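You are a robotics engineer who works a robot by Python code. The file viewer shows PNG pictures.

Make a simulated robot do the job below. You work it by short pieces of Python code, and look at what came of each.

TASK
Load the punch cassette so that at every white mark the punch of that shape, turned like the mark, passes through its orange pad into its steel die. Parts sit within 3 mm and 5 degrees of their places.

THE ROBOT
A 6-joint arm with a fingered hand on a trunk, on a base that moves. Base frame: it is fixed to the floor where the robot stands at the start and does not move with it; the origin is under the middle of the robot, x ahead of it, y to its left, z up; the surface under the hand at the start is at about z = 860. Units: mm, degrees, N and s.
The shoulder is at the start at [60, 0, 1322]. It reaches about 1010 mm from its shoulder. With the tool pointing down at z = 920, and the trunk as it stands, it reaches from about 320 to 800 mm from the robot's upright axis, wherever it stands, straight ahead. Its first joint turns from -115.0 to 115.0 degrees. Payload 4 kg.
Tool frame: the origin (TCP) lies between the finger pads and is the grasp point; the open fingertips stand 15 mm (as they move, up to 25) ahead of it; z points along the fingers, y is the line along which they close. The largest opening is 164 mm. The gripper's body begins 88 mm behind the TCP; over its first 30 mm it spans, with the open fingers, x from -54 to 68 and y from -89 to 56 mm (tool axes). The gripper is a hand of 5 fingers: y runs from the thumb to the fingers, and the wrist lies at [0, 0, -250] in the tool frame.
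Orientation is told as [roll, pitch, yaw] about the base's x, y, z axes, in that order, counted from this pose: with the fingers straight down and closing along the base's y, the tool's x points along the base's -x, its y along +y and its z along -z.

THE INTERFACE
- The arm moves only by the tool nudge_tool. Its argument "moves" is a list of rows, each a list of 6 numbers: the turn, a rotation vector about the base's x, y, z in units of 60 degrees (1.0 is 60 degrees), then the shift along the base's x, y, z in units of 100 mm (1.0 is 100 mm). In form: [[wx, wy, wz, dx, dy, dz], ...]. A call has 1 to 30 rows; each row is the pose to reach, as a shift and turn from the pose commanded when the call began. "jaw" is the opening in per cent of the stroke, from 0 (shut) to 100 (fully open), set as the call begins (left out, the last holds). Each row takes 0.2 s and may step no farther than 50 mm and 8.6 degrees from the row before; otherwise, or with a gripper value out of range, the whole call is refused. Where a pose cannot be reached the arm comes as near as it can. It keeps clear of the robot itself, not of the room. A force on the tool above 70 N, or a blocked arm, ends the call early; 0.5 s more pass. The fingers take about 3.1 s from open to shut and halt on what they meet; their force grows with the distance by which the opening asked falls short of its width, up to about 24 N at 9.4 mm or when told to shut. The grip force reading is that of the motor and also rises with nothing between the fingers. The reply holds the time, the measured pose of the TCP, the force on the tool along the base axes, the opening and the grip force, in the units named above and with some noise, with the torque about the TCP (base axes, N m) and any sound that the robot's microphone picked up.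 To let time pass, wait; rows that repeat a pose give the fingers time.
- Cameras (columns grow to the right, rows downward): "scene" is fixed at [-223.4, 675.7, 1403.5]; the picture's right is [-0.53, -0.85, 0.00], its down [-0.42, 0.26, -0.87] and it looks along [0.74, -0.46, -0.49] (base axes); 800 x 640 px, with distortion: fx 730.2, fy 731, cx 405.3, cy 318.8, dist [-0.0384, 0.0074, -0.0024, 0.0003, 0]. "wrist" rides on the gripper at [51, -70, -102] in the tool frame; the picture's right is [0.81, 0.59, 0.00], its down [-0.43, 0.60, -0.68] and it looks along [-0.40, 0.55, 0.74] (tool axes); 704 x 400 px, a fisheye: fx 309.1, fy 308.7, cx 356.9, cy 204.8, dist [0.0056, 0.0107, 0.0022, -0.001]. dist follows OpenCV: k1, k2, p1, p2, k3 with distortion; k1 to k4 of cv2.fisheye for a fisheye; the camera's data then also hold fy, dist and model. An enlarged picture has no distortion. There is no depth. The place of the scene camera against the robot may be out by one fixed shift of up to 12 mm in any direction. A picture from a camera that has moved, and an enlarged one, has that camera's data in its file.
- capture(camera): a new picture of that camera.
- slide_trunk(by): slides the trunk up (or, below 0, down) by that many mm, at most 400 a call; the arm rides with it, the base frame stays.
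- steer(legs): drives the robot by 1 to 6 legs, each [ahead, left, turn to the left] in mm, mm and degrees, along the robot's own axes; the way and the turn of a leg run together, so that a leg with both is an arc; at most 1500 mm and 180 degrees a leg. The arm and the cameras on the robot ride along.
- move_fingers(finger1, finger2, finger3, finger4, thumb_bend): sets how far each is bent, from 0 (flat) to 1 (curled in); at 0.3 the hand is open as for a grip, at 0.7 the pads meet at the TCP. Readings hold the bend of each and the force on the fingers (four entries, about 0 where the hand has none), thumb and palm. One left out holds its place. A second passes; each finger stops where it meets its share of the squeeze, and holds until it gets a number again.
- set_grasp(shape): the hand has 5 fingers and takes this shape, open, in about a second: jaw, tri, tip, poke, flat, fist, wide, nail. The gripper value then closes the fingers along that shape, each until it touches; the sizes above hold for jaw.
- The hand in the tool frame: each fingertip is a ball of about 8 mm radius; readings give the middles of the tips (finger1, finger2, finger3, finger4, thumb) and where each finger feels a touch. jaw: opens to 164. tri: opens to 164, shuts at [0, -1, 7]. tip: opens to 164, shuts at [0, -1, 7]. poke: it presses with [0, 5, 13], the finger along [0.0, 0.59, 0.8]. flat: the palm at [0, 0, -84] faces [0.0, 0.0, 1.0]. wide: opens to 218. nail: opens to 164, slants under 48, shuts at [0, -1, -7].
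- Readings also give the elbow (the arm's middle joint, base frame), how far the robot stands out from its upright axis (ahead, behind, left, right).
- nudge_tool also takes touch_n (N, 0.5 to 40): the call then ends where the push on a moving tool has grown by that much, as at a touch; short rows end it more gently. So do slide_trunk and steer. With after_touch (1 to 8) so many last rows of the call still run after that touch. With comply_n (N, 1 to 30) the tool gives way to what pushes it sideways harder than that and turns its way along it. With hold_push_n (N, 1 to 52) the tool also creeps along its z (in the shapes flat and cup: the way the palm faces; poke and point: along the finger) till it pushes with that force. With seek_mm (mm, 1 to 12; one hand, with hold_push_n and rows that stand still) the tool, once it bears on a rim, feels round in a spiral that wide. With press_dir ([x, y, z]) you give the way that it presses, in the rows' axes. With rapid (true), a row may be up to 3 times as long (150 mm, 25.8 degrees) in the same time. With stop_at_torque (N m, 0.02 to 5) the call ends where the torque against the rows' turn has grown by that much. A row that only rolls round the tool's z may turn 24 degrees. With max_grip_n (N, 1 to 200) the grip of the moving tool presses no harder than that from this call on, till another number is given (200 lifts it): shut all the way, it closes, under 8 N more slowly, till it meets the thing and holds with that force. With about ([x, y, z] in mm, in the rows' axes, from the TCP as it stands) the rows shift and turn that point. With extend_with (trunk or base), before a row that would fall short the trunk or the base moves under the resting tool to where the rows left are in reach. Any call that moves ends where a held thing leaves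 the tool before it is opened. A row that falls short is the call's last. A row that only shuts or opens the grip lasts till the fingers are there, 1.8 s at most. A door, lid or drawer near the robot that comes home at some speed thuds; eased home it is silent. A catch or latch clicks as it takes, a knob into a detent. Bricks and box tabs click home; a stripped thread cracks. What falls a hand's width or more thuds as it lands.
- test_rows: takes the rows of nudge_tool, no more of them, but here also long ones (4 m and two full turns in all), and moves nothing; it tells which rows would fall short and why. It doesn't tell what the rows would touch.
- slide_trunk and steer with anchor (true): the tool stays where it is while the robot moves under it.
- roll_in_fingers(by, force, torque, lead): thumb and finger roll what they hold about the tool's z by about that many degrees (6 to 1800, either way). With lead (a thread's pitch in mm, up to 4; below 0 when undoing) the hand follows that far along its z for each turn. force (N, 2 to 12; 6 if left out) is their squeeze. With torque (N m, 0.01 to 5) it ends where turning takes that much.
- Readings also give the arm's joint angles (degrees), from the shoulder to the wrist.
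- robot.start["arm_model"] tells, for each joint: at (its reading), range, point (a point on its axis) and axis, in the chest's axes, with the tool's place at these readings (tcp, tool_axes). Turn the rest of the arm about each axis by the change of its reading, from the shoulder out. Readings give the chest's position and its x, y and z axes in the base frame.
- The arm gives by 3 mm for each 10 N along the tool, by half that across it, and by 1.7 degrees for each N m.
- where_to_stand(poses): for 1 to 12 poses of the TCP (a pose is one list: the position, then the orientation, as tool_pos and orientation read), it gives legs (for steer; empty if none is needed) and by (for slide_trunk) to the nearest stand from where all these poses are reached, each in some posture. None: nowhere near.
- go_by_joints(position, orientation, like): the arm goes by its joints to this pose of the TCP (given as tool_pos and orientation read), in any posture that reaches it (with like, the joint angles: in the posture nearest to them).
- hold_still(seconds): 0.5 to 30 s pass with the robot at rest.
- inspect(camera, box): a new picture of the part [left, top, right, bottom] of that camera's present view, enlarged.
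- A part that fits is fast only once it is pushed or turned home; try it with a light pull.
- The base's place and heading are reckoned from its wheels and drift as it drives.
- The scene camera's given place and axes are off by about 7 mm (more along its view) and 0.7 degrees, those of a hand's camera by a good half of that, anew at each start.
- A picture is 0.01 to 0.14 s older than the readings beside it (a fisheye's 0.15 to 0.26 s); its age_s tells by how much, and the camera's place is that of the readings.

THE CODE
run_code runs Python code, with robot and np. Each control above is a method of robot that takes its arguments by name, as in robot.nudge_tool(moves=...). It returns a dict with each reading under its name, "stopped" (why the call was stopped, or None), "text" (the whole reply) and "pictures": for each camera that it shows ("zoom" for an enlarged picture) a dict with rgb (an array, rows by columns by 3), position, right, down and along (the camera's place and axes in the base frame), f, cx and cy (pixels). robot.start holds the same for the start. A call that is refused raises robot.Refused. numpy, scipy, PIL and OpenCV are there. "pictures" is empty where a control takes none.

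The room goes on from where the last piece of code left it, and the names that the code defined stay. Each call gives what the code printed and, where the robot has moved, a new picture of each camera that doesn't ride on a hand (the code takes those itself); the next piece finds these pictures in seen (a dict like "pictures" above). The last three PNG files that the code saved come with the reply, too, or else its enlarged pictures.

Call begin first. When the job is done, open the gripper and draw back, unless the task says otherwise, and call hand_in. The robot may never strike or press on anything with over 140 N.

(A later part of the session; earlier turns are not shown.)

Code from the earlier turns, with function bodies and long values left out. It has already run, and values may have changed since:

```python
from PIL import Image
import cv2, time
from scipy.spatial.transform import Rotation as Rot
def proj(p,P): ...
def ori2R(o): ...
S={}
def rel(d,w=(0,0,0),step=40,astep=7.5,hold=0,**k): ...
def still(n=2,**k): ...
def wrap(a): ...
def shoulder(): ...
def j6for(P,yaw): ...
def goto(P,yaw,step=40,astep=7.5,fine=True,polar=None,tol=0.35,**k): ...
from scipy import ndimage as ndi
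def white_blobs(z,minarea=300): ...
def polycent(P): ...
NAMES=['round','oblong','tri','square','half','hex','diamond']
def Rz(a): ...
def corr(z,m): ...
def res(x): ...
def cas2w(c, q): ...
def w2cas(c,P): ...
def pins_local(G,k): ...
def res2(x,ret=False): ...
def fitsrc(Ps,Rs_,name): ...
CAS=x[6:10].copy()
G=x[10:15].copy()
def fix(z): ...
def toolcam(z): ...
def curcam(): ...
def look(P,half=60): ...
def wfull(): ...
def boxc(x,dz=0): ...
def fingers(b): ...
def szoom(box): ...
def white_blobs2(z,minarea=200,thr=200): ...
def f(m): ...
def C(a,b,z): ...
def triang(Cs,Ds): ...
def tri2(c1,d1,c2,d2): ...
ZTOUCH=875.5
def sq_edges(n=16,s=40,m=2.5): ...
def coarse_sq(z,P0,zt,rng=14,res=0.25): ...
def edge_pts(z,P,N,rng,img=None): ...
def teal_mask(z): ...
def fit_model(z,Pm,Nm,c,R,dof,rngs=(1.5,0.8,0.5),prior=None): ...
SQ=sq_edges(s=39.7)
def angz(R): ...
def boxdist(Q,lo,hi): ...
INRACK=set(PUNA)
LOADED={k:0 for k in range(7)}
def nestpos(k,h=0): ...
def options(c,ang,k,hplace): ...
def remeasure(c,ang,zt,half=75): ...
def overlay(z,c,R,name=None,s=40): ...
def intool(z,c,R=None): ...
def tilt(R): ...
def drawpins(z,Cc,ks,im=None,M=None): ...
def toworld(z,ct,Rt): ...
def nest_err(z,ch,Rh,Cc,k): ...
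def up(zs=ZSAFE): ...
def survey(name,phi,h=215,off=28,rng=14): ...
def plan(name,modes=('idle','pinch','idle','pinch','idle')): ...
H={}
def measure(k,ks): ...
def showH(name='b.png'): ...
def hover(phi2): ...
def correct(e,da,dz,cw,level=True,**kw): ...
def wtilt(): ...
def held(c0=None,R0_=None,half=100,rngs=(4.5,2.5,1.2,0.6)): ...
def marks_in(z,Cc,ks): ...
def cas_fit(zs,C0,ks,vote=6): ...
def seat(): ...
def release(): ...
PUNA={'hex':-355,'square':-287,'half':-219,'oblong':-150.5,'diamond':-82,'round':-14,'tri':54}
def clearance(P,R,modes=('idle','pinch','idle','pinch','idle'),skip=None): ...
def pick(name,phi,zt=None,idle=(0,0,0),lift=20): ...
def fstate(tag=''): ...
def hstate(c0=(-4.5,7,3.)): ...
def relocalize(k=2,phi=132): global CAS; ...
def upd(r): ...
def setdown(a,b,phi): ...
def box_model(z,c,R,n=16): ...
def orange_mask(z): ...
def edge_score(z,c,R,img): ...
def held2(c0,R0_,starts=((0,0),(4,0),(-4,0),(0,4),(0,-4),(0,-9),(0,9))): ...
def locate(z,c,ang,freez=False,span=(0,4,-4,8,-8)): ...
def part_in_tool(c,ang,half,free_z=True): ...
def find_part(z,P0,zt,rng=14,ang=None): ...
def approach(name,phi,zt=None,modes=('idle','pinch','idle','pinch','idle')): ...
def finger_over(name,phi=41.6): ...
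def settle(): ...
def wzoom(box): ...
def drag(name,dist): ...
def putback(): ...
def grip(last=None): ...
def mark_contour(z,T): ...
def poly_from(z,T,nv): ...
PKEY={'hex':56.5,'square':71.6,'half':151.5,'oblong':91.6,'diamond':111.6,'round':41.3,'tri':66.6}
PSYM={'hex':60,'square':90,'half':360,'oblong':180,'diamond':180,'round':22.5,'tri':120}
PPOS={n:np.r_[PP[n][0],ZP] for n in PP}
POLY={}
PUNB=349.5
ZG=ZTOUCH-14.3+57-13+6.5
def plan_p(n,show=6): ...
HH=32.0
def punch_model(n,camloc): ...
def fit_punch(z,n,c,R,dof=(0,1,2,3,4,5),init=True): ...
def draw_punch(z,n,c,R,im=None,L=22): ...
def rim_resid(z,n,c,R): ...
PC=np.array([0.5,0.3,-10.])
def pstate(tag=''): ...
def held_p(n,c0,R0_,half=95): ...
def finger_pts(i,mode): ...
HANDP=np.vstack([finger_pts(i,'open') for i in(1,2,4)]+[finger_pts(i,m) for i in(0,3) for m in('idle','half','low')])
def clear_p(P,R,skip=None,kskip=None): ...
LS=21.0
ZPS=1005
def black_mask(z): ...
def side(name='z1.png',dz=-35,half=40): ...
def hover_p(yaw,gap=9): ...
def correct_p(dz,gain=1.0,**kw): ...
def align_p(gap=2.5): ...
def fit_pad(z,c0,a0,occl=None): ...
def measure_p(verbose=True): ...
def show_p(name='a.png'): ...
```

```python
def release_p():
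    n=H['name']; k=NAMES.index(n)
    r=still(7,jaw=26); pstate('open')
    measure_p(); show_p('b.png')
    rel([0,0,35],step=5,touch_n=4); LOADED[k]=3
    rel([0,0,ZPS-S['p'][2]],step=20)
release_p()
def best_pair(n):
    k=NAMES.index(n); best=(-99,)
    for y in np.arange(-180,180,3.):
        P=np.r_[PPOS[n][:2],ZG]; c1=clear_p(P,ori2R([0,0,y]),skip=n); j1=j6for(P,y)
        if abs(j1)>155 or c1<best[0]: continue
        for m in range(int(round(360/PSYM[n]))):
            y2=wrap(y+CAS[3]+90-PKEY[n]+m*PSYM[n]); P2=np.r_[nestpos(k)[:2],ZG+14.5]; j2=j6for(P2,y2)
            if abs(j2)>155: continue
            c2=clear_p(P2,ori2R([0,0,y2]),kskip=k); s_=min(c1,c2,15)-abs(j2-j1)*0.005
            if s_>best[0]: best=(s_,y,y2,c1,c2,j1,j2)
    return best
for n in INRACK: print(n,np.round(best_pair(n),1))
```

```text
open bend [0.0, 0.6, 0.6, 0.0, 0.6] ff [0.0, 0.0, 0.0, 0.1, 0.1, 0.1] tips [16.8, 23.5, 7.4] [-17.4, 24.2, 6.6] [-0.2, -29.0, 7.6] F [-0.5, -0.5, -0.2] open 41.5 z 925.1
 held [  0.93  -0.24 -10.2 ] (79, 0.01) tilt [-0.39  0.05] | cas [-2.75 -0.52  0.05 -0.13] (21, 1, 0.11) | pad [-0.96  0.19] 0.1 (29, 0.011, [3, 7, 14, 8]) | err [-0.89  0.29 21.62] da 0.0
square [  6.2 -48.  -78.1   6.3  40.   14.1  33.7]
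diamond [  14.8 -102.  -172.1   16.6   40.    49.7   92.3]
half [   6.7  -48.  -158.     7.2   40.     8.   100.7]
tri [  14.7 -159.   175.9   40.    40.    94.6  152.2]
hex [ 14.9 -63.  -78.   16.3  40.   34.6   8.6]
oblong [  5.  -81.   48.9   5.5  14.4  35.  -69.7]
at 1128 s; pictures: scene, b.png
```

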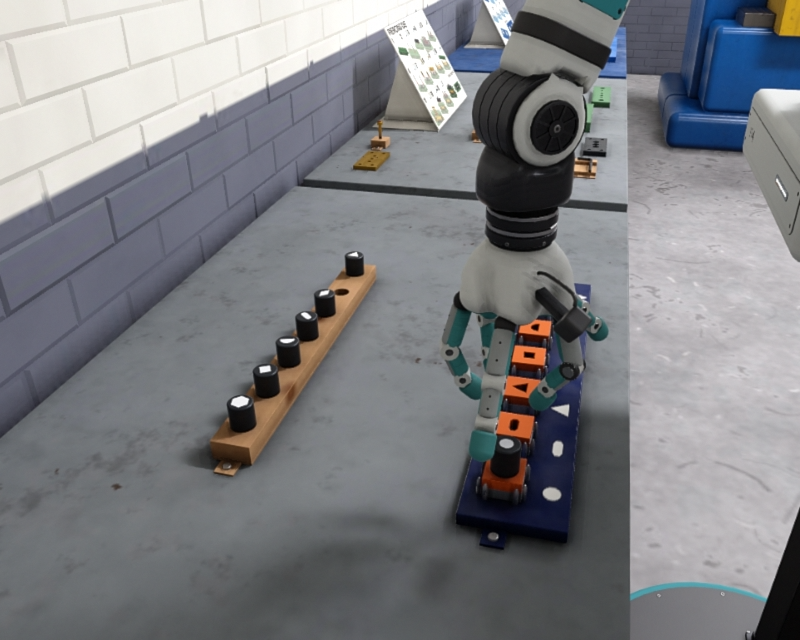

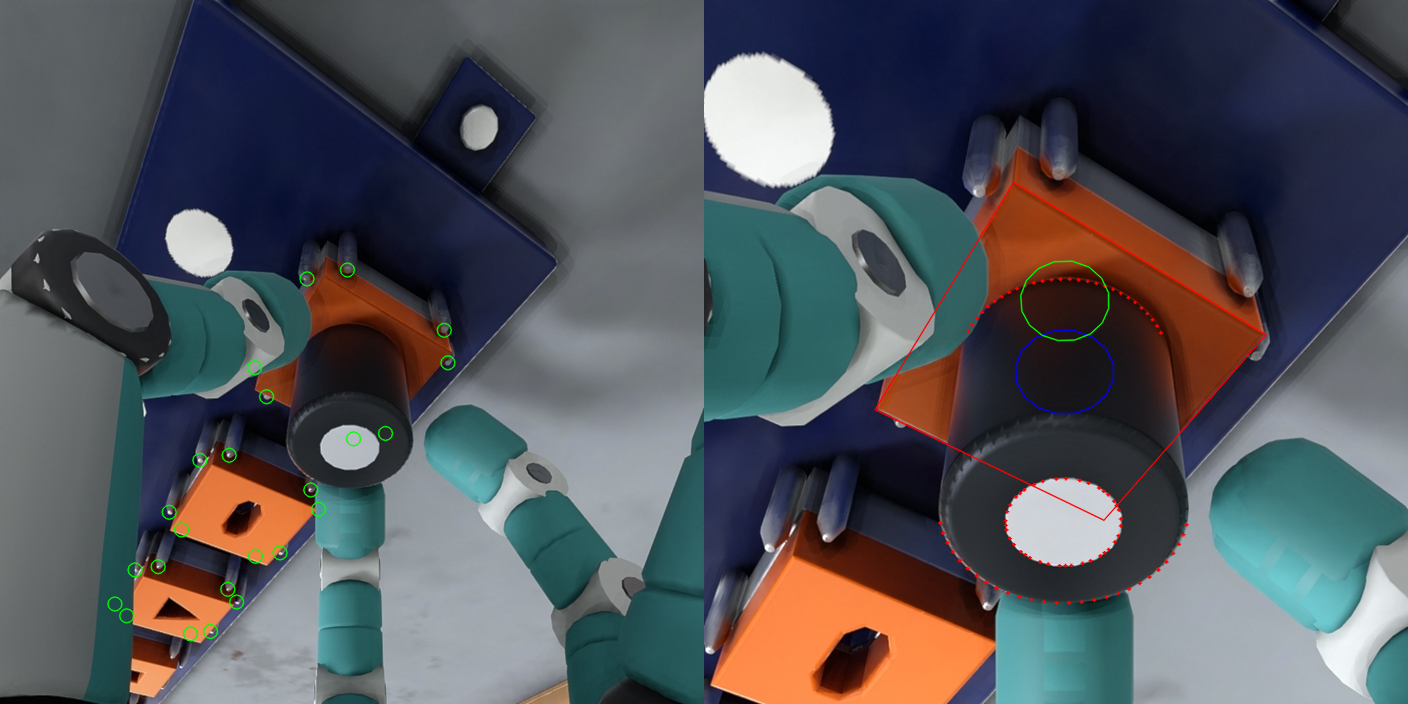

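```python
import itertools, functools
YS=np.arange(-180,180,2.)
def cl_one(P,y,a,b,h):
    Q=HANDP@ori2R([0,0,y]).T+P; q=w2cas(CAS,Q); zq=Q[:,2]-(ZTOUCH-14.3)
    return np.hypot(np.maximum(np.hypot(q[:,0]-a,q[:,1]-b)-15,0),np.maximum(zq-h,0)).min()-10
def order_plan():
    rest=sorted(INRACK); CR={};CN={};J={}
    for n in rest:
        k=NAMES.index(n); P=np.r_[PPOS[n][:2],ZG]; P2=np.r_[nestpos(k)[:2],ZG+14.5]
        CR[n]={m:np.array([cl_one(P,y,PUNA[m],PUNB,57) for y in YS]) for m in rest if m!=n and abs(PUNA[m]-PUNA[n])<150}
        CN[n]={NAMES[j]:np.array([cl_one(P2,y,(j-5)*G[0],G[1],72) for y in YS]) for j in range(7) if j!=k and abs(j-k)<=2}
        J[n]=(np.array([j6for(P,y) for y in YS]),np.array([j6for(P2,y) for y in YS]))
    def one(n,left):
        c1=np.full(len(YS),30.); c2=c1.copy()
        for m,v in CR[n].items():
            if m in left: c1=np.minimum(c1,v)
        for m,v in CN[n].items():
            if m not in left: c2=np.minimum(c2,v)
        c1[np.abs(J[n][0])>150]=-50; c2[np.abs(J[n][1])>150]=-50; best=(-99,)
        for m in range(int(round(360/PSYM[n]))):
            dy=wrap(CAS[3]+90-PKEY[n]+m*PSYM[n]); sh=int(round(dy/2)); c2r=np.roll(c2,-sh); s_=np.minimum(np.minimum(c1,c2r),20)-0.004*np.abs(np.roll(J[n][1],-sh)-J[n][0]); i=np.argmax(s_)
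            if s_[i]>best[0]: best=(s_[i],n,YS[i],round(wrap(YS[i]+dy),1),round(c1[i]),round(c2r[i]))
        return best
    @functools.lru_cache(None)
    def f(left):
        if not left: return (99,0,())
        best=None
        for n in left:
            o=one(n,left); r=f(tuple(m for m in left if m!=n)); c=(min(o[0],r[0]),o[0]+r[1],(o,)+r[2])
            if best is None or c[0]+0.02*c[1]>best[0]+0.02*best[1]: best=c
        return best
    return f(tuple(rest))
OP=order_plan()
for o in OP[2]: print(o)
```

```text
(np.float64(19.763003435222398), 'diamond', np.float64(-98.0), np.float64(-168.1), 20, 30)
(np.float64(17.07374111286244), 'hex', np.float64(-2.0), np.float64(-137.0), 17, 18)
(np.float64(16.37967388061272), 'oblong', np.float64(-92.0), np.float64(37.9), 17, 17)
(np.float64(16.97373354845938), 'half', np.float64(-32.0), np.float64(-142.0), 17, 17)
(np.float64(19.765821168173897), 'tri', np.float64(-152.0), np.float64(-177.1), 30, 22)
(np.float64(6.658480091812238), 'square', np.float64(-90.0), np.float64(-120.1), 30, 7)
at 1128 s; pictures: none, as the robot has not moved
```

```python
PLANP={o[1]:(float(o[2]),float(o[3])) for o in OP[2]}
def pick_p(n):
    yaw=PLANP[n][0]
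    if S['p'][2]<ZPS-3: rel([0,0,ZPS-S['p'][2]],step=20)
    goto(np.r_[PPOS[n][:2],ZPS],yaw,fine=False); still(3,jaw=27)
    print('clear',clear_p(np.r_[PPOS[n][:2],ZG],ori2R([0,0,yaw]),skip=n))
    goto(np.r_[PPOS[n][:2],ZG+35],yaw,step=15)
    z=look(PPOS[n]-[0,0,12],75); c,R,q=fit_punch(z,n,PPOS[n],Rz(PKEY[n]),dof=(0,1,2,5)); ct=intool(z,c); print('pre',c-PPOS[n],round(angz(R)-PKEY[n],1),q,ct)
    assert np.linalg.norm(c-PPOS[n])<7 and q[0]>60
    e=S['R']@(ct-PC); rel([e[0],e[1],e[2]+15],step=8); r=rel([0,0,-15],step=3,touch_n=3); assert not r['stopped']
    for it in range(3):
        z=look(PPOS[n]-[0,0,12],95); c,R,q=fit_punch(z,n,c,R,dof=(0,1,2,5)); ct=intool(z,c); print('at',ct,q)
        e=S['R']@(ct-PC)
        if np.linalg.norm(e[:2])<0.9 and abs(e[2])<1.5 or it==2: break
        rel(e*0.8)
    still(8,jaw=0,max_grip_n=6); still(8); pstate('shut')
    assert min(S['r']['finger forces'][i] for i in(1,2,4))>1.5
    r=rel([0,0,12],step=1.5,touch_n=5); assert not r['stopped']
    ct,Rt=intool(z,c,R); ct,Rt,q=held_p(n,ct,Rt); print('held',ct,np.degrees(Rt[:2,2]),q)
    r=rel([0,0,20],step=2.5,touch_n=5); pstate('out'); assert not r['stopped']
    ct,Rt,q=held_p(n,ct,Rt); print('held',ct,np.degrees(Rt[:2,2]),q)
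    H['name']=n; INRACK.discard(n)
    assert np.abs(np.degrees(Rt[:2,2])).max()<5 and min(S['r']['finger forces'][i] for i in(1,2,4))>1.5
def place_yaw(n):
    y=PLANP[n][1]; a=angz(ori2R([0,0,y])@H['Rh']); return y+(CAS[3]+90-a+PSYM[n]/2)%PSYM[n]-PSYM[n]/2
pick_p('diamond'); print(place_yaw('diamond')); hover_p(place_yaw('diamond')); side()
```

```text
clear 19.932924584306384
pre [0.43 1.25 1.52] 0.2 (96, 0.129) [ 0.45  0.31 22.99]
at [-0.95  1.71 -7.4 ] (86, 0.06)
at [ 0.51  0.52 -9.32] (86, 0.06)
shut bend [0.16, 0.63, 0.63, 0.27, 0.64] ff [0.0, 3.8, 3.5, 0.0, 6.2, 0.0] tips [11.6, 18.2, 7.2] [-14.3, 18.0, 6.0] [-0.5, -19.7, 7.1] F [0.1, 0.1, 0.4] open 25.3 z 911.7
held [  0.86   0.63 -10.2 ] [1.09 0.42] (70, 0.065)
out bend [0.2, 0.64, 0.64, 0.27, 0.65] ff [0.1, 4.2, 3.0, 0.0, 6.0, 0.0] tips [12.8, 17.1, 6.2] [-12.5, 17.9, 5.7] [-0.5, -19.7, 7.1] F [1.2, -0.3, -2.4] open 25.1 z 943.0
held [  0.75  -0.08 -10.25] [ 0.29 -1.57] (71, 0.04)
-168.43828314183105
over bend [0.2, 0.64, 0.63, 0.27, 0.65] ff [0.0, 3.4, 3.3, 0.0, 5.6, 0.0] tips [11.9, 16.1, 6.5] [-13.3, 16.7, 5.3] [-0.5, -19.7, 7.1] F [-0.4, -0.1, -2.4] open 24.7 z 1006.6
clear 40
 held [ 13.97 -11.98 -29.09] (62, 0.13) tilt [3.21 0.9 ] | cas [ 1.48 -0.07 -0.25  0.04] (17, 0, 0.056) | pad [-0.21  0.87] -0.17 (29, 0.019, [4, 16, 9, 0]) | err [ -7.38 -12.03 -28.42] da 2.1
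at 1157 s; pictures: scene, a.png, z1.png
```

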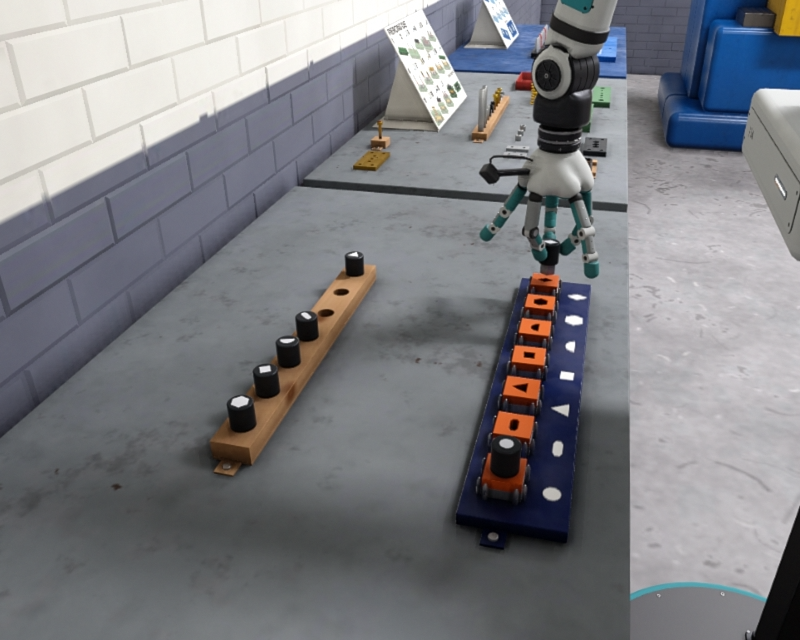

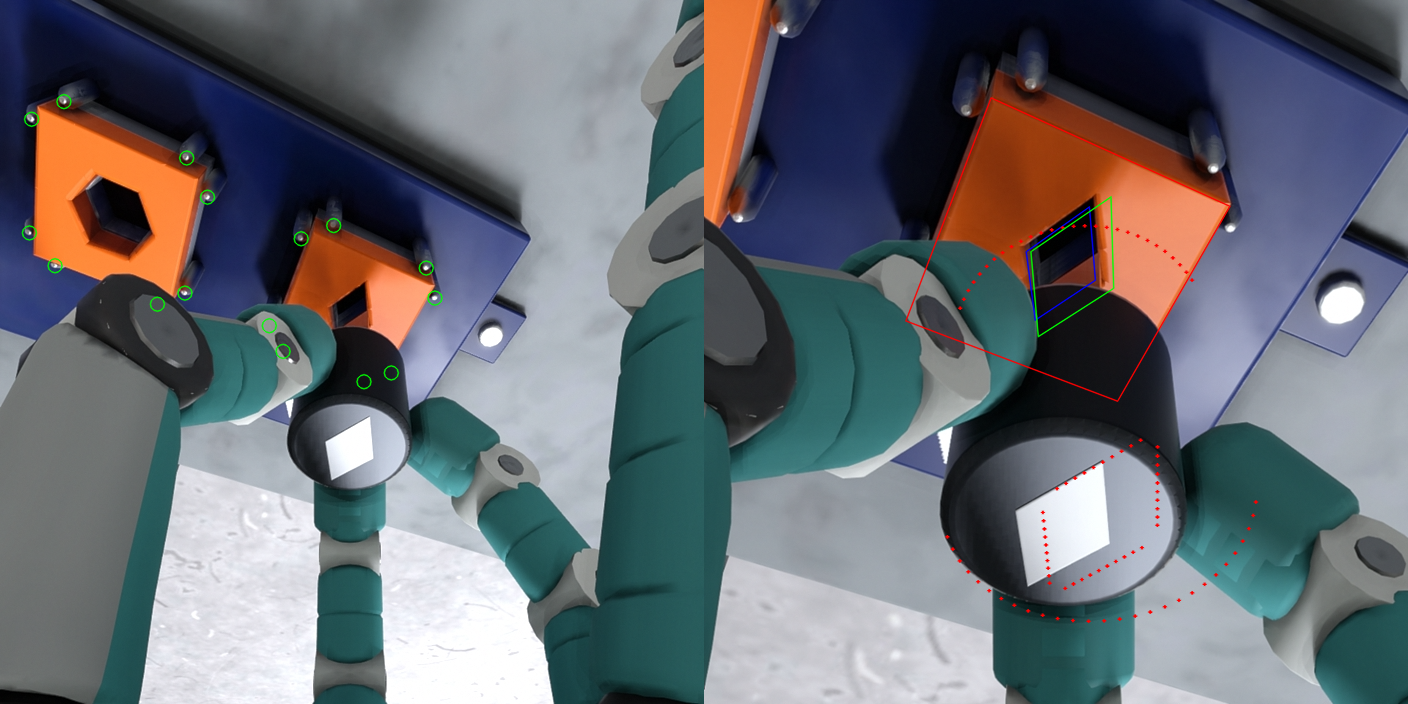

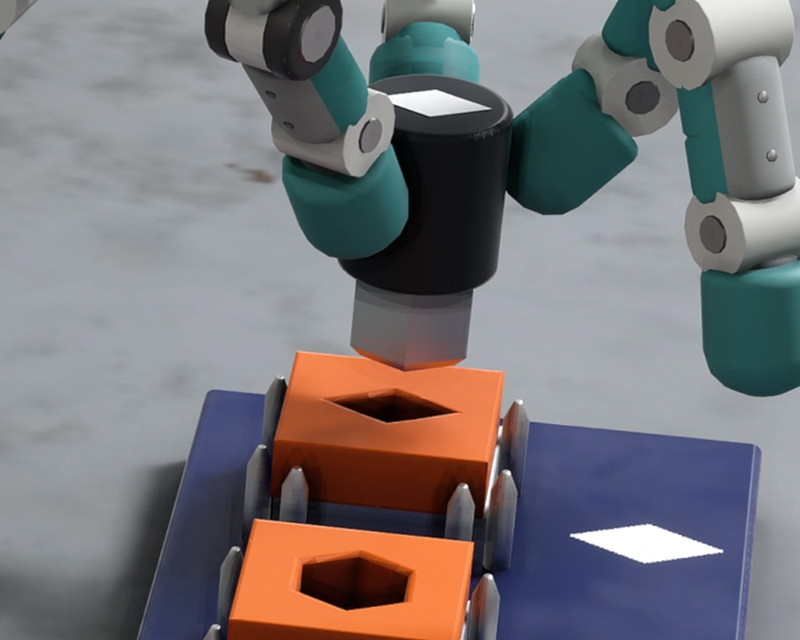

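```python
def fit_held_punch(tc,n,c0,R0_):
    img=cv2.GaussianBlur(np.asarray(tc['rgb']).astype(np.float32),(0,0),1.0); best=None
    for mode in(0,1,2):
        try:
            if mode==0:
                P,N,g=punch_model(n,R0_.T@(tc['position']-c0)); c,R,q=fit_model(tc,P,N,c0,R0_,[0,1,2,3,4,5],rngs=(3.0,2.0))
                c,R,q=fit_punch(tc,n,c,R,init=False)
            elif mode==1: c,R,q=fit_punch(tc,n,c0,R0_,init=False)
            else: c,R,q=fit_punch(tc,n,c0,R0_,init=True)
        except Exception as ex: continue
        if np.linalg.norm(c-c0)>8: continue
        P,N,g=punch_model(n,R.T@(tc['position']-c)); uv,st=edge_pts(tc,P@R.T+c,N@R.T,0.25,img); s_=np.minimum(st,2).sum()
        if best is None or s_>best[0]+1: best=(s_,c,R,q+(round(float(s_)),))
    return best[1:]
def measure_p(verbose=True):
    n=H['name']; k=NAMES.index(n); ks=[j for j in range(7) if abs(j-k)<=2]
    z=look(S['p']+S['R']@np.array([0,0,22.]),95); tc=toolcam(z)
    ct,Rt,q=fit_held_punch(tc,n,H['ch'],H['Rh']); H.update(z=z,tc=tc,ch=ct,Rh=Rt)
    cw,Rw=toworld(z,ct,Rt)
    zw=fix(wzoom([197,0,517,320])); Cc,info,M=cas_fit([zw,z],CAS,ks,vote=4); H.update(zw=zw,Cc=Cc,ks=ks,info=info)
    c0=cas2w(Cc,[(k-5)*G[0],G[1],24.1])
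    cp,ap,qp=fit_pad(z,c0,Cc[3],(cw,Rw))
    tip=cw-(HH+LS)*Rw[:,2]; e=cp-tip
    da=(ap+90-angz(Rw)+PSYM[n]/2)%PSYM[n]-PSYM[n]/2 if n!='round' else 0.
    tl=np.degrees(Rw[:2,2])
    if verbose: print(' held',ct,q,'tilt',tl,'| cas',Cc-CAS,info,'| pad',(cp-c0)[:2],round(ap-Cc[3],2),qp,'| err',e,'da',round(da,2))
    H.update(cw=cw,Rw=Rw,tip=tip,e=e,da=da,cp=cp,ap=ap)
    return e,da,tl
H['ch']=np.array([0.75,-0.08,-10.25]); H['Rh']=S['R'].T@Rz(CAS[3]+90)
measure_p(); show_p()
```

```text
held [ 0.11  0.83 -9.35] (71, 0.054, 179) tilt [-1.01  0.51] | cas [ 1.48 -0.08 -0.27  0.04] (17, 0, 0.056) | pad [-0.14  0.82] -0.12 (34, 0.049, [9, 16, 9, 0]) | err [-0.24  2.9  -8.63] da 0.42
at 1157 s; pictures: a.png
```

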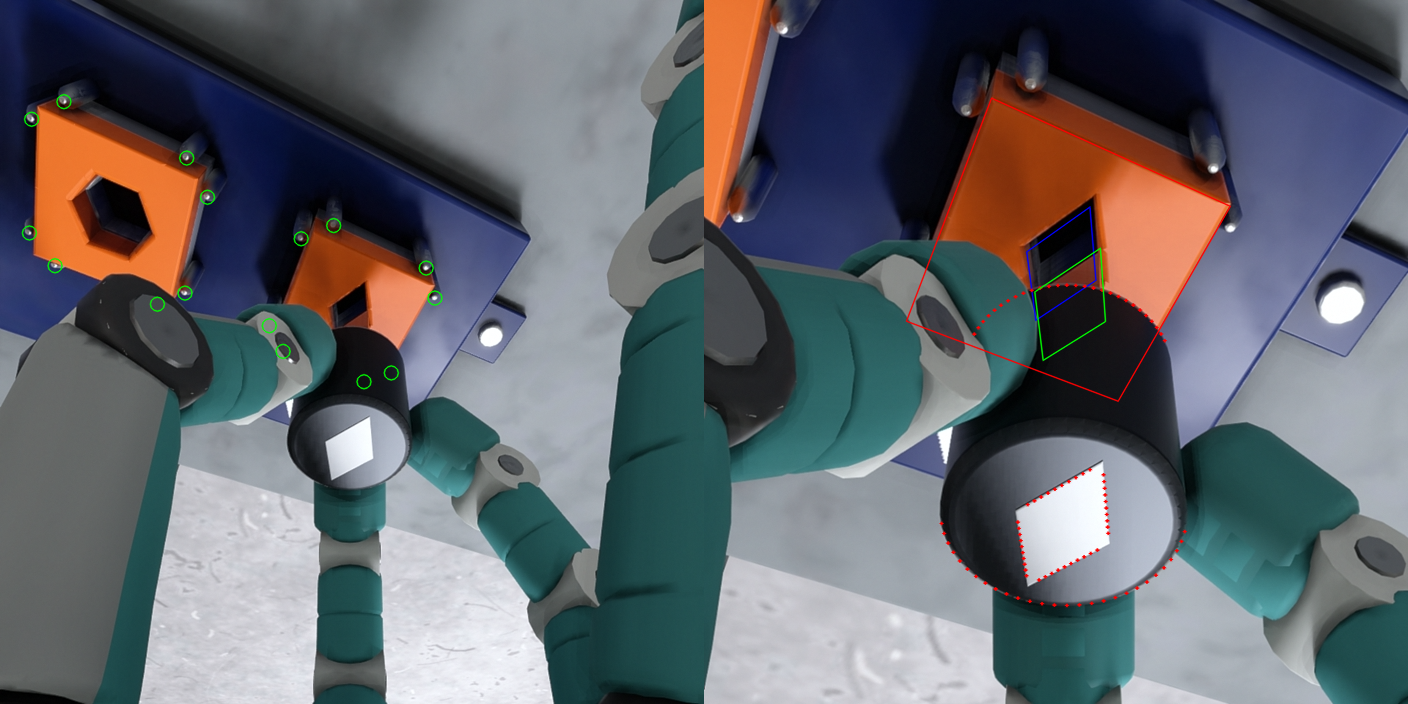

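```python
def align_p(gap=2.5):
    assert np.linalg.norm(H['e'][:2])<6 and -14<H['e'][2]<-2 and abs(H['da'])<6
    correct_p(H['e'][2]+gap+0.5,step=3)
    for it in range(5):
        e,da,tl=measure_p()
        if np.linalg.norm(e[:2])<0.55 and abs(da)<0.7 and np.linalg.norm(tl)<1.0: break
        assert np.linalg.norm(e[:2])<4
        correct_p((e[2]+gap)*0.5,0.75)
def insert_p():
    r=rel([0,0,H['e'][2]-6],step=0.8,touch_n=2.5,hold=2); pstate('stage1')
    e,da,tl=measure_p()
    if e[2]<3.5 or np.linalg.norm(tl)>3: show_p('b.png'); side(); print('NOT IN'); return False
    correct_p(-0.5,0.6)
    r=rel([0,0,-(LS-e[2])-3],step=0.8,touch_n=3.0,hold=2); pstate('stage2')
    e,da,tl=measure_p()
    if e[2]<LS-1.3: show_p('b.png'); side(); print('NOT HOME'); return False
    release_p(); print('HOME',H['name']); return True
align_p(); show_p()
insert_p()
```

```text
held [ 0.08  0.87 -9.32] (71, 0.054, 180) tilt [-0.04 -0.1 ] | cas [ 1.13  0.16 -0.77  0.14] (17, 0, 0.057) | pad [-0.17  0.84] -0.14 (31, 0.053, [8, 16, 7, 0]) | err [-0.19 -0.1  -4.15] da 0.42
STOPPED: stopped in row 7: the force on the tool changed by as much as was asked; the commanded pose now lies on the row's line, as far along as the tool got
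stage1 bend [0.2, 0.63, 0.63, 0.27, 0.65] ff [0.0, 3.5, 3.8, 0.0, 5.7, 0.1] tips [11.8, 17.0, 6.8] [-13.3, 18.0, 5.8] [-0.5, -19.7, 7.1] F [-1.0, 1.1, 0.5] open 24.0 z 946.6
 held [ 0.82  0.92 -9.47] (70, 0.049, 178) tilt [ 2.7  -0.41] | cas [ 1.35  0.46 -0.67  0.1 ] (15, 0, 0.068) | pad [-0.12  0.88] -0.04 (30, 0.066, [8, 16, 6, 0]) | err [ 2.03 -0.62  0.55] da 0.39
NOT IN
at 1161 s; pictures: scene, a.png, b.png, z1.png
```

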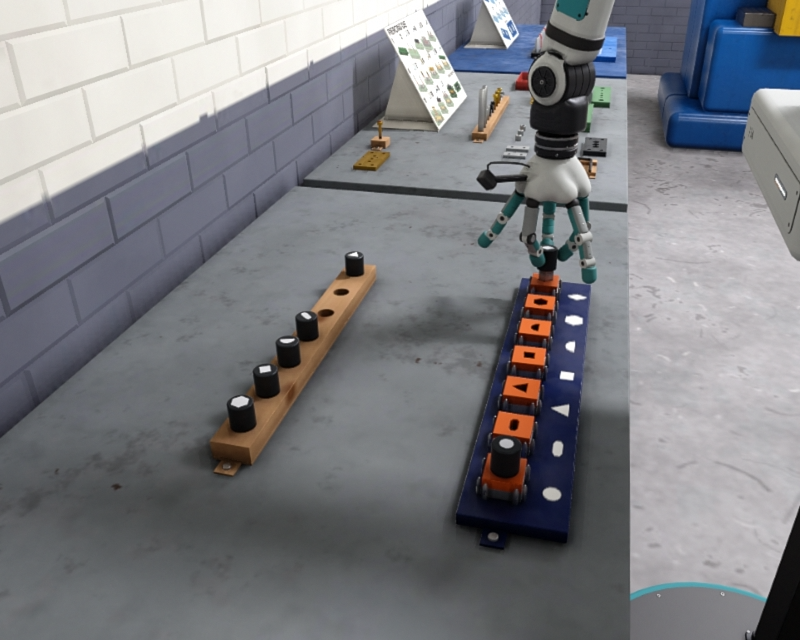

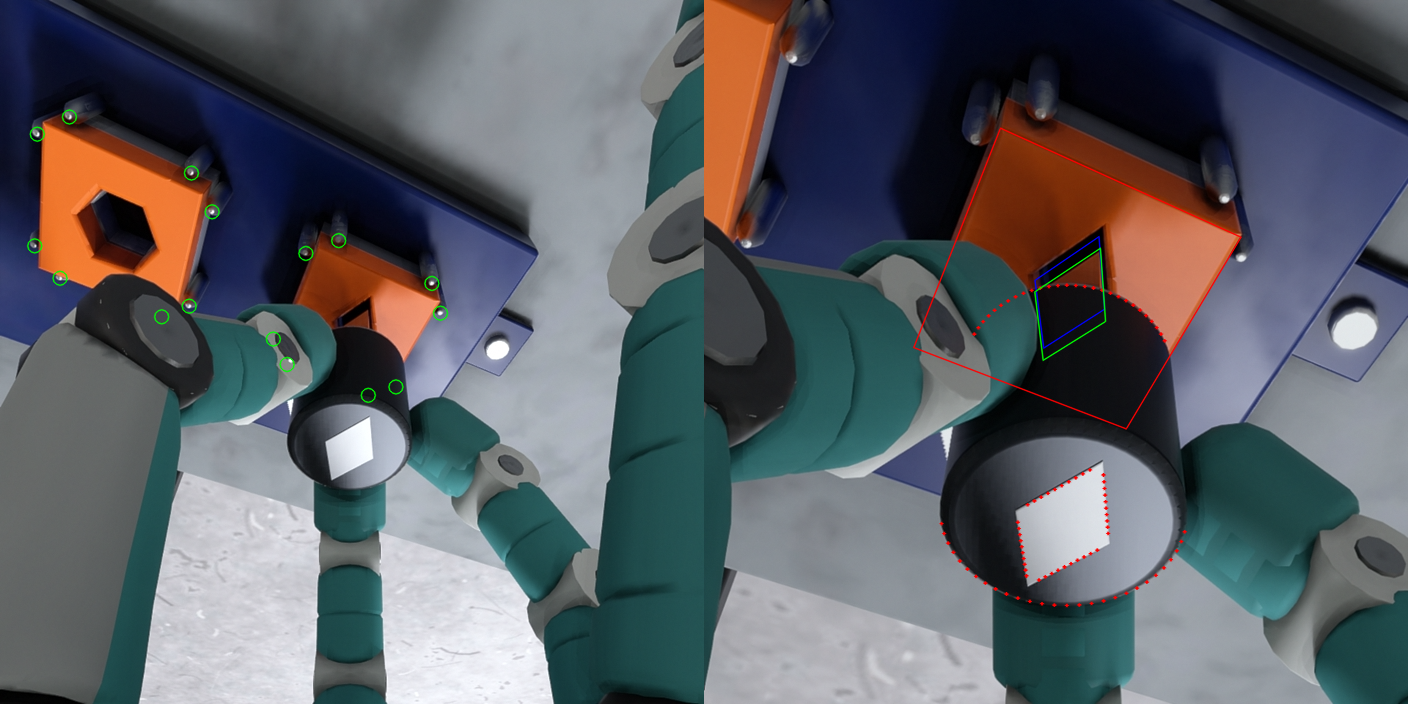

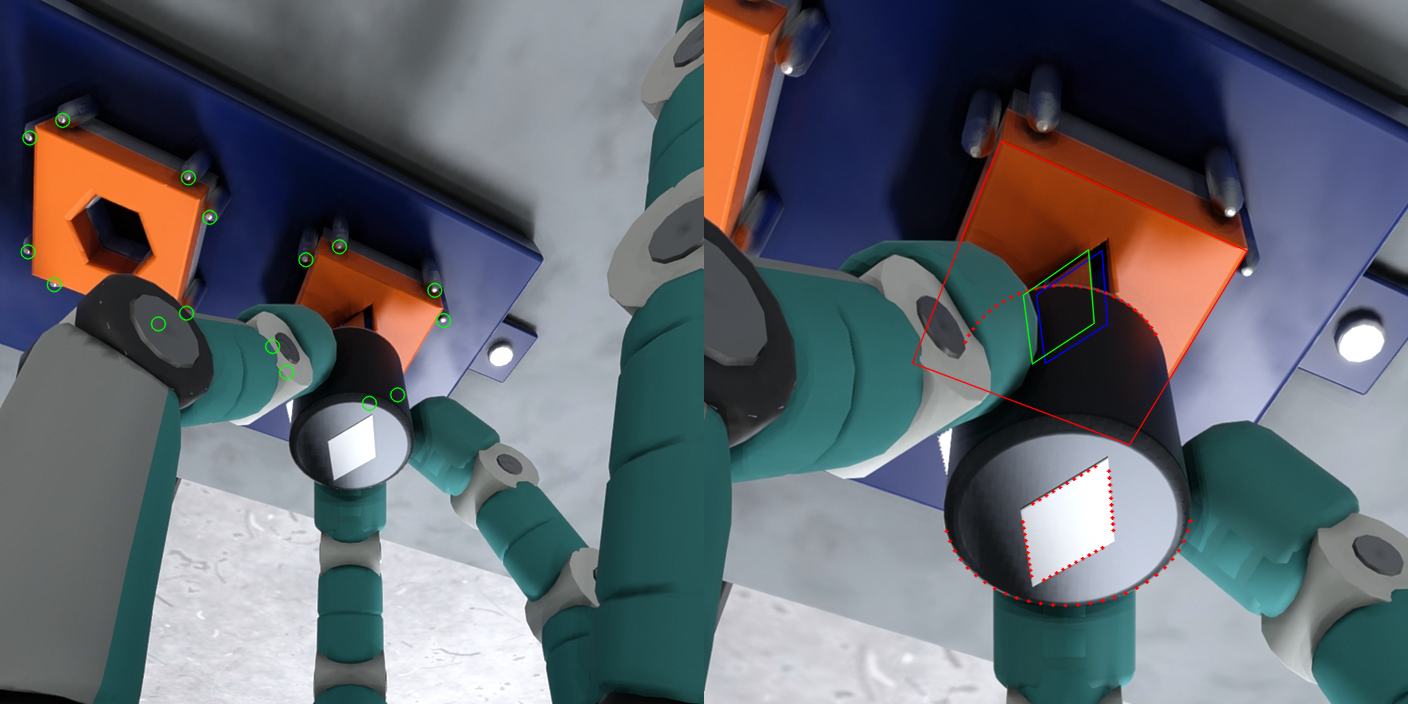

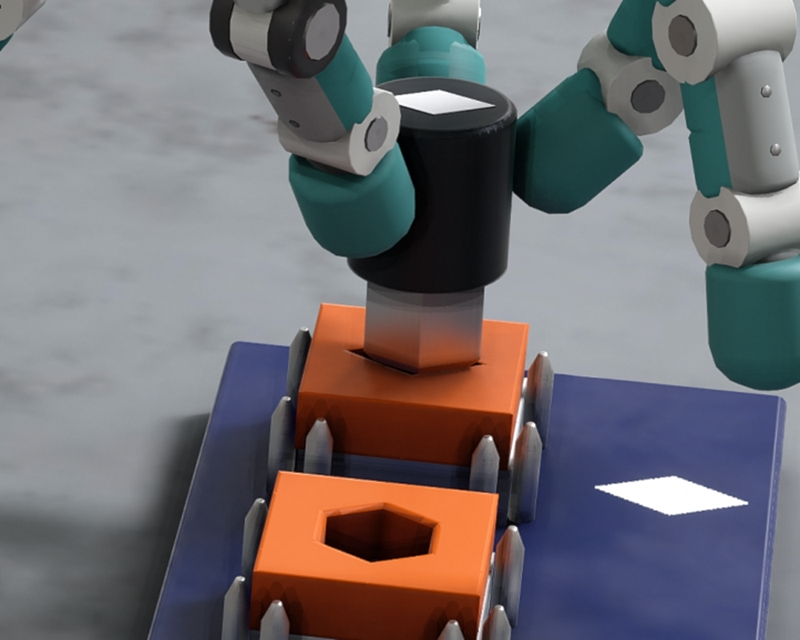

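```python
rel([0,0,3],step=1); pstate()
for it in range(6):
    e,da,tl=measure_p()
    if np.linalg.norm(e[:2])<0.45 and abs(da)<0.7 and np.linalg.norm(tl)<1.0 and e[2]>-2.2: break
    correct_p((e[2]+1.3)*0.7,0.75)
show_p(); side()
r=rel([0,0,e[2]-2.5],step=0.6,touch_n=2.0,hold=2); pstate(); measure_p(); show_p('b.png')
```

```text
bend [0.2, 0.63, 0.63, 0.27, 0.65] ff [0.1, 3.7, 3.6, 0.0, 5.6, 0.1] tips [11.8, 17.0, 6.8] [-13.5, 16.9, 7.1] [-0.5, -19.7, 7.1] F [1.2, -0.3, -1.7] open 24.1 z 950.4
 held [ 0.24  0.51 -9.32] (71, 0.057, 179) tilt [0.38 0.66] | cas [ 1.65 -0.83  0.52  0.14] (17, 0, 0.055) | pad [-0.16  0.88] -0.17 (31, 0.059, [8, 16, 7, 0]) | err [ 0.62  0.17 -2.2 ] da 0.37
 held [ 0.25  0.48 -9.34] (71, 0.054, 179) tilt [0.12 0.26] | cas [-0.02  0.17 -0.59  0.03] (17, 0, 0.07) | pad [-0.19  0.83] -0.15 (30, 0.063, [8, 16, 6, 0]) | err [-0.22 -0.01 -1.51] da -0.13
 bend [0.2, 0.64, 0.63, 0.27, 0.65] ff [0.1, 3.8, 3.8, 0.0, 6.1, 0.1] tips [11.2, 17.5, 5.9] [-12.8, 17.6, 7.0] [-0.5, -19.7, 7.1] F [-0.8, 0.8, -1.3] open 24.5 z 945.0
 held [ 0.34  0.77 -9.52] (71, 0.033, 179) tilt [ 0.34 -0.07] | cas [ 1.31 -0.29 -0.42  0.07] (16, 0, 0.078) | pad [-0.15  0.86] 0.01 (29, 0.053, [7, 16, 6, 0]) | err [0.14 0.2  2.77] da 0.24
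at 1166 s; pictures: scene, a.png, z1.png, b.png
```

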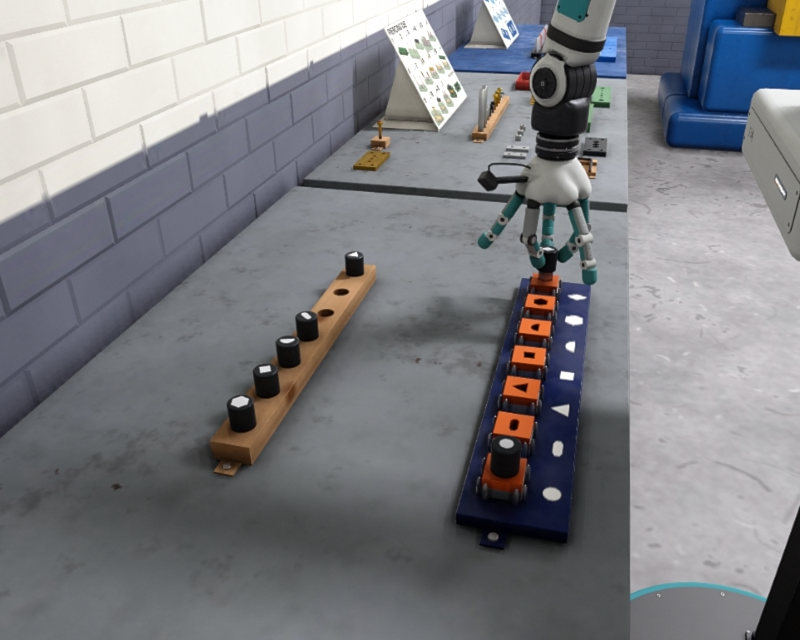

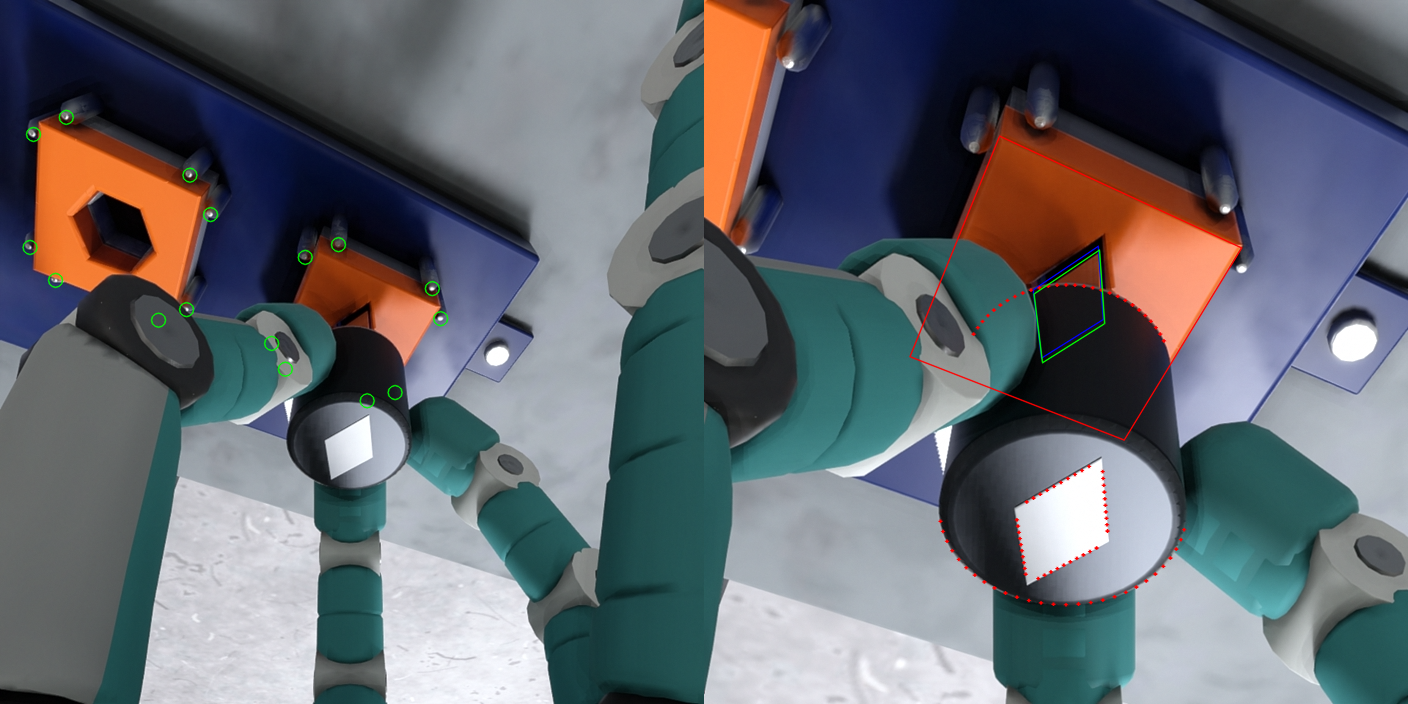

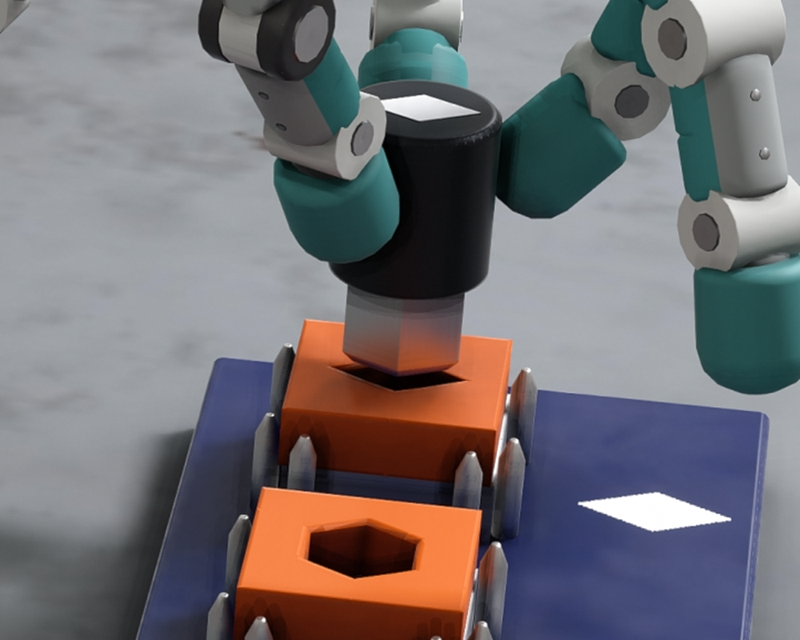

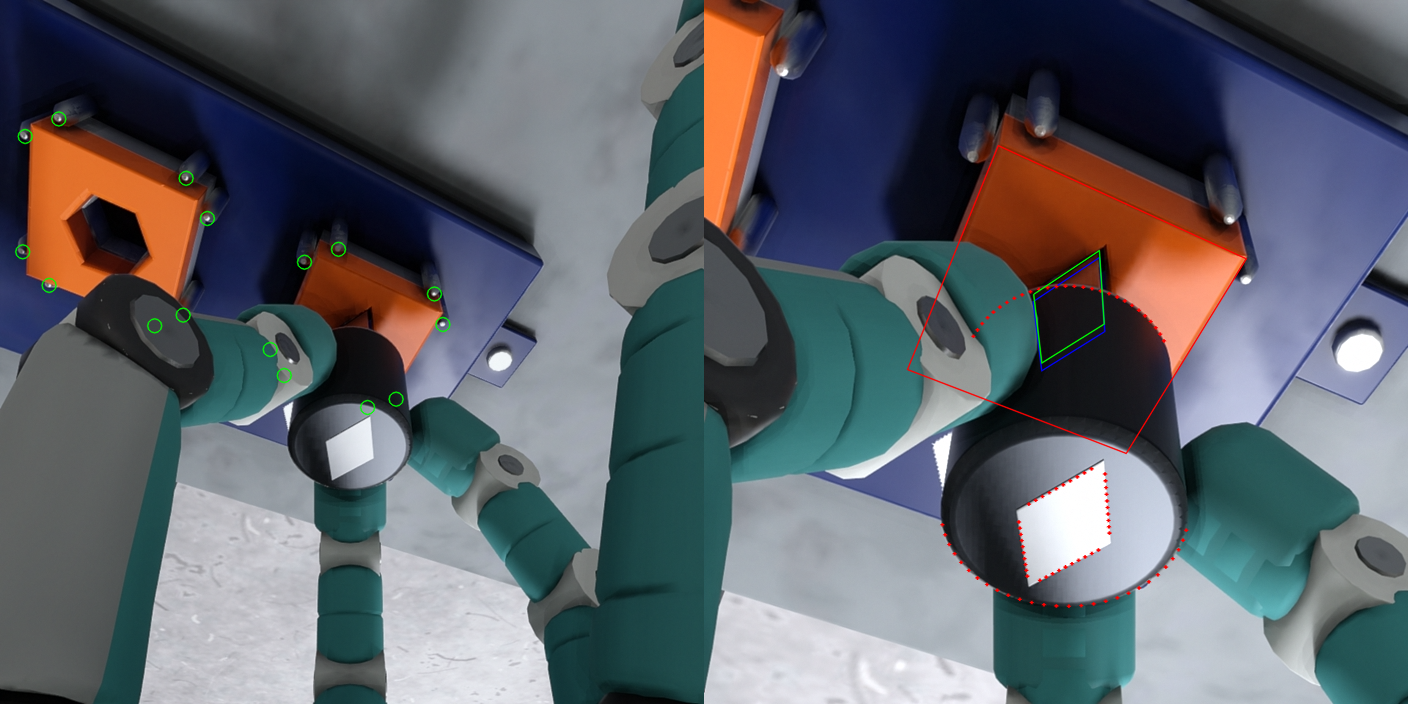

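```python
def enter_p():
    for attempt in range(4):
        e=H['e']; assert np.linalg.norm(e[:2])<6 and e[2]>-14 and abs(H['da'])<6
        if e[2]<-4: correct_p(e[2]+3,step=3)
        for it in range(7):
            e,da,tl=measure_p()
            if np.linalg.norm(e[:2])<0.45 and abs(da)<0.7 and np.linalg.norm(tl)<1.0 and e[2]>-2.3: break
            assert np.linalg.norm(e[:2])<4
            correct_p((e[2]+1.5)*0.7,0.75)
        r=rel([0,0,e[2]-3],step=0.6,touch_n=2.2,hold=2); pstate('enter'); e,da,tl=measure_p()
        if e[2]>2.0 and np.linalg.norm(e[:2])<1.2 and np.linalg.norm(tl)<2.5: return True
        print('retry'); rel([0,0,max(e[2],0)+2.2],step=1); measure_p()
    show_p('b.png'); side(); return False
def home_p():
    for stage in range(7):
        e=H['e']
        if e[2]>LS-1.0: break
        et=(H['cp']-H['cw'])[:2]
        if np.linalg.norm(et)>0.6 or abs(H['da'])>1: rel(np.r_[0.7*et,-0.3],[0,0,0.7*H['da']])
        dz=-6 if e[2]<LS-9 else -(LS-e[2])-2.5
        r=rel([0,0,dz],step=0.8,touch_n=3.0,hold=2); pstate('down'); measure_p()
    if H['e'][2]<LS-1.0: show_p('b.png'); side(); print('NOT HOME'); return False
    release_p(); print('HOME',H['name']); return True
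def held_p(n,c0,R0_,half=95):
    z=look(S['p']+S['R']@np.array([0,0,8.]),half); tc=toolcam(z)
    c,R,q=fit_held_punch(tc,n,c0,R0_); H.update(z=z,tc=tc,ch=c,Rh=R); return c,R,q
if home_p():
    pick_p('hex'); hover_p(place_yaw('hex')); side()
```

```text
down bend [0.2, 0.64, 0.63, 0.27, 0.65] ff [0.0, 3.9, 3.6, 0.0, 6.0, 0.0] tips [11.2, 17.5, 5.9] [-12.8, 17.6, 7.0] [-0.5, -19.7, 7.1] F [0.1, -0.1, -2.1] open 24.5 z 938.9
 held [ 0.26  0.74 -9.53] (70, 0.066, 178) tilt [ 0.29 -0.87] | cas [ 1.66  0.43 -0.58  0.01] (15, 0, 0.069) | pad [-0.23  1.15] -0.88 (25, 0.118, [4, 16, 5, 0]) | err [ 0.45 -0.36  8.24] da -1.07
down bend [0.2, 0.63, 0.63, 0.27, 0.65] ff [0.0, 3.3, 4.1, 0.0, 6.0, 0.0] tips [12.3, 18.0, 7.3] [-12.8, 17.6, 7.0] [-0.1, -18.6, 7.2] F [-0.4, -0.4, -1.9] open 23.4 z 932.2
 held [ 0.21  0.98 -9.2 ] (70, 0.073, 178) tilt [ 0.79 -0.8 ] | cas [ 1.6   0.18 -0.69 -0.  ] (14, 0, 0.07) | pad [-0.21  0.87] -1.17 (24, 0.097, [5, 16, 3, 0]) | err [ 0.48 -0.27 14.47] da 0.16
STOPPED: stopped in row 12: the force on the tool changed by as much as was asked; the commanded pose now lies on the row's line, as far along as the tool got
down bend [0.2, 0.64, 0.63, 0.27, 0.65] ff [0.0, 4.0, 3.7, 0.1, 6.5, 0.1] tips [12.5, 16.6, 7.5] [-12.5, 17.6, 5.9] [-0.1, -18.6, 7.2] F [-0.6, 0.1, 0.3] open 24.6 z 925.7
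 held [-0.1   0.99 -9.44] (71, 0.021, 178) tilt [ 0.19 -0.13] | cas [ 1.79 -0.1  -0.8   0.09] (14, 0, 0.096) | pad [-0.23  0.73] -0.03 (22, 0.016, [7, 12, 2, 1]) | err [ 0.19  0.57 21.29] da 1.18
open bend [0.1, 0.6, 0.59, 0.0, 0.59] ff [0.0, 0.1, 0.0, 0.1, 0.0, 0.0] tips [17.1, 23.6, 7.4] [-17.8, 24.7, 7.0] [0.4, -28.7, 5.8] F [-0.3, -0.5, -0.4] open 43.2 z 925.8
 held [-0.38  0.84 -9.25] (83, 0.058, 191) tilt [-0.05 -0.09] | cas [ 1.74  0.01 -0.53  0.02] (17, 0, 0.114) | pad [-0.05  0.57] 0.47 (24, 0.127, [6, 11, 9, 2]) | err [ 0.3   0.46 21.64] da 1.61
HOME diamond
clear 17.445944289734676
pre [-1.3   1.48  0.46] 0.2 (98, 0.053) [ 1.53  0.81 25.58]
at [  1.17  -0.12 -10.01] (88, 0.07)
shut bend [0.21, 0.63, 0.64, 0.2, 0.64] ff [0.0, 4.3, 2.4, 0.0, 4.6, 0.0] tips [12.3, 17.1, 8.7] [-12.0, 16.2, 7.4] [0.0, -21.1, 6.5] F [0.4, 0.3, -0.3] open 23.4 z 912.0
held [ 1.16 -0.75 -9.78] [ 0.81 -0.52] (72, 0.058, 184)
out bend [0.27, 0.64, 0.64, 0.27, 0.63] ff [0.1, 4.0, 3.0, 0.0, 5.7, 0.0] tips [12.4, 16.9, 7.6] [-11.6, 15.8, 6.5] [0.0, -21.1, 6.5] F [0.0, 0.3, -2.2] open 24.5 z 944.3
held [ 1.31 -1.07 -9.91] [ 1.71 -0.72] (72, 0.019, 180)
over bend [0.27, 0.64, 0.64, 0.27, 0.63] ff [0.0, 5.6, 2.2, 0.0, 6.2, 0.1] tips [12.4, 15.7, 6.7] [-12.6, 17.1, 5.5] [0.6, -20.9, 6.2] F [-0.6, 0.1, -2.1] open 24.8 z 1004.8
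clear 19.08410418188287
 held [ 0.68 -0.47 -9.66] (72, 0.019, 181) tilt [0.54 0.27] | cas [ 0.71  0.89 -1.27  0.09] (22, 1, 0.089) | pad [0.17 0.24] -0.1 (33, 0.014, [4, 16, 13, 0]) | err [ 0.18 -0.28 -8.33] da -0.25
at 1214 s; pictures: scene, b.png, a.png, z1.png
```

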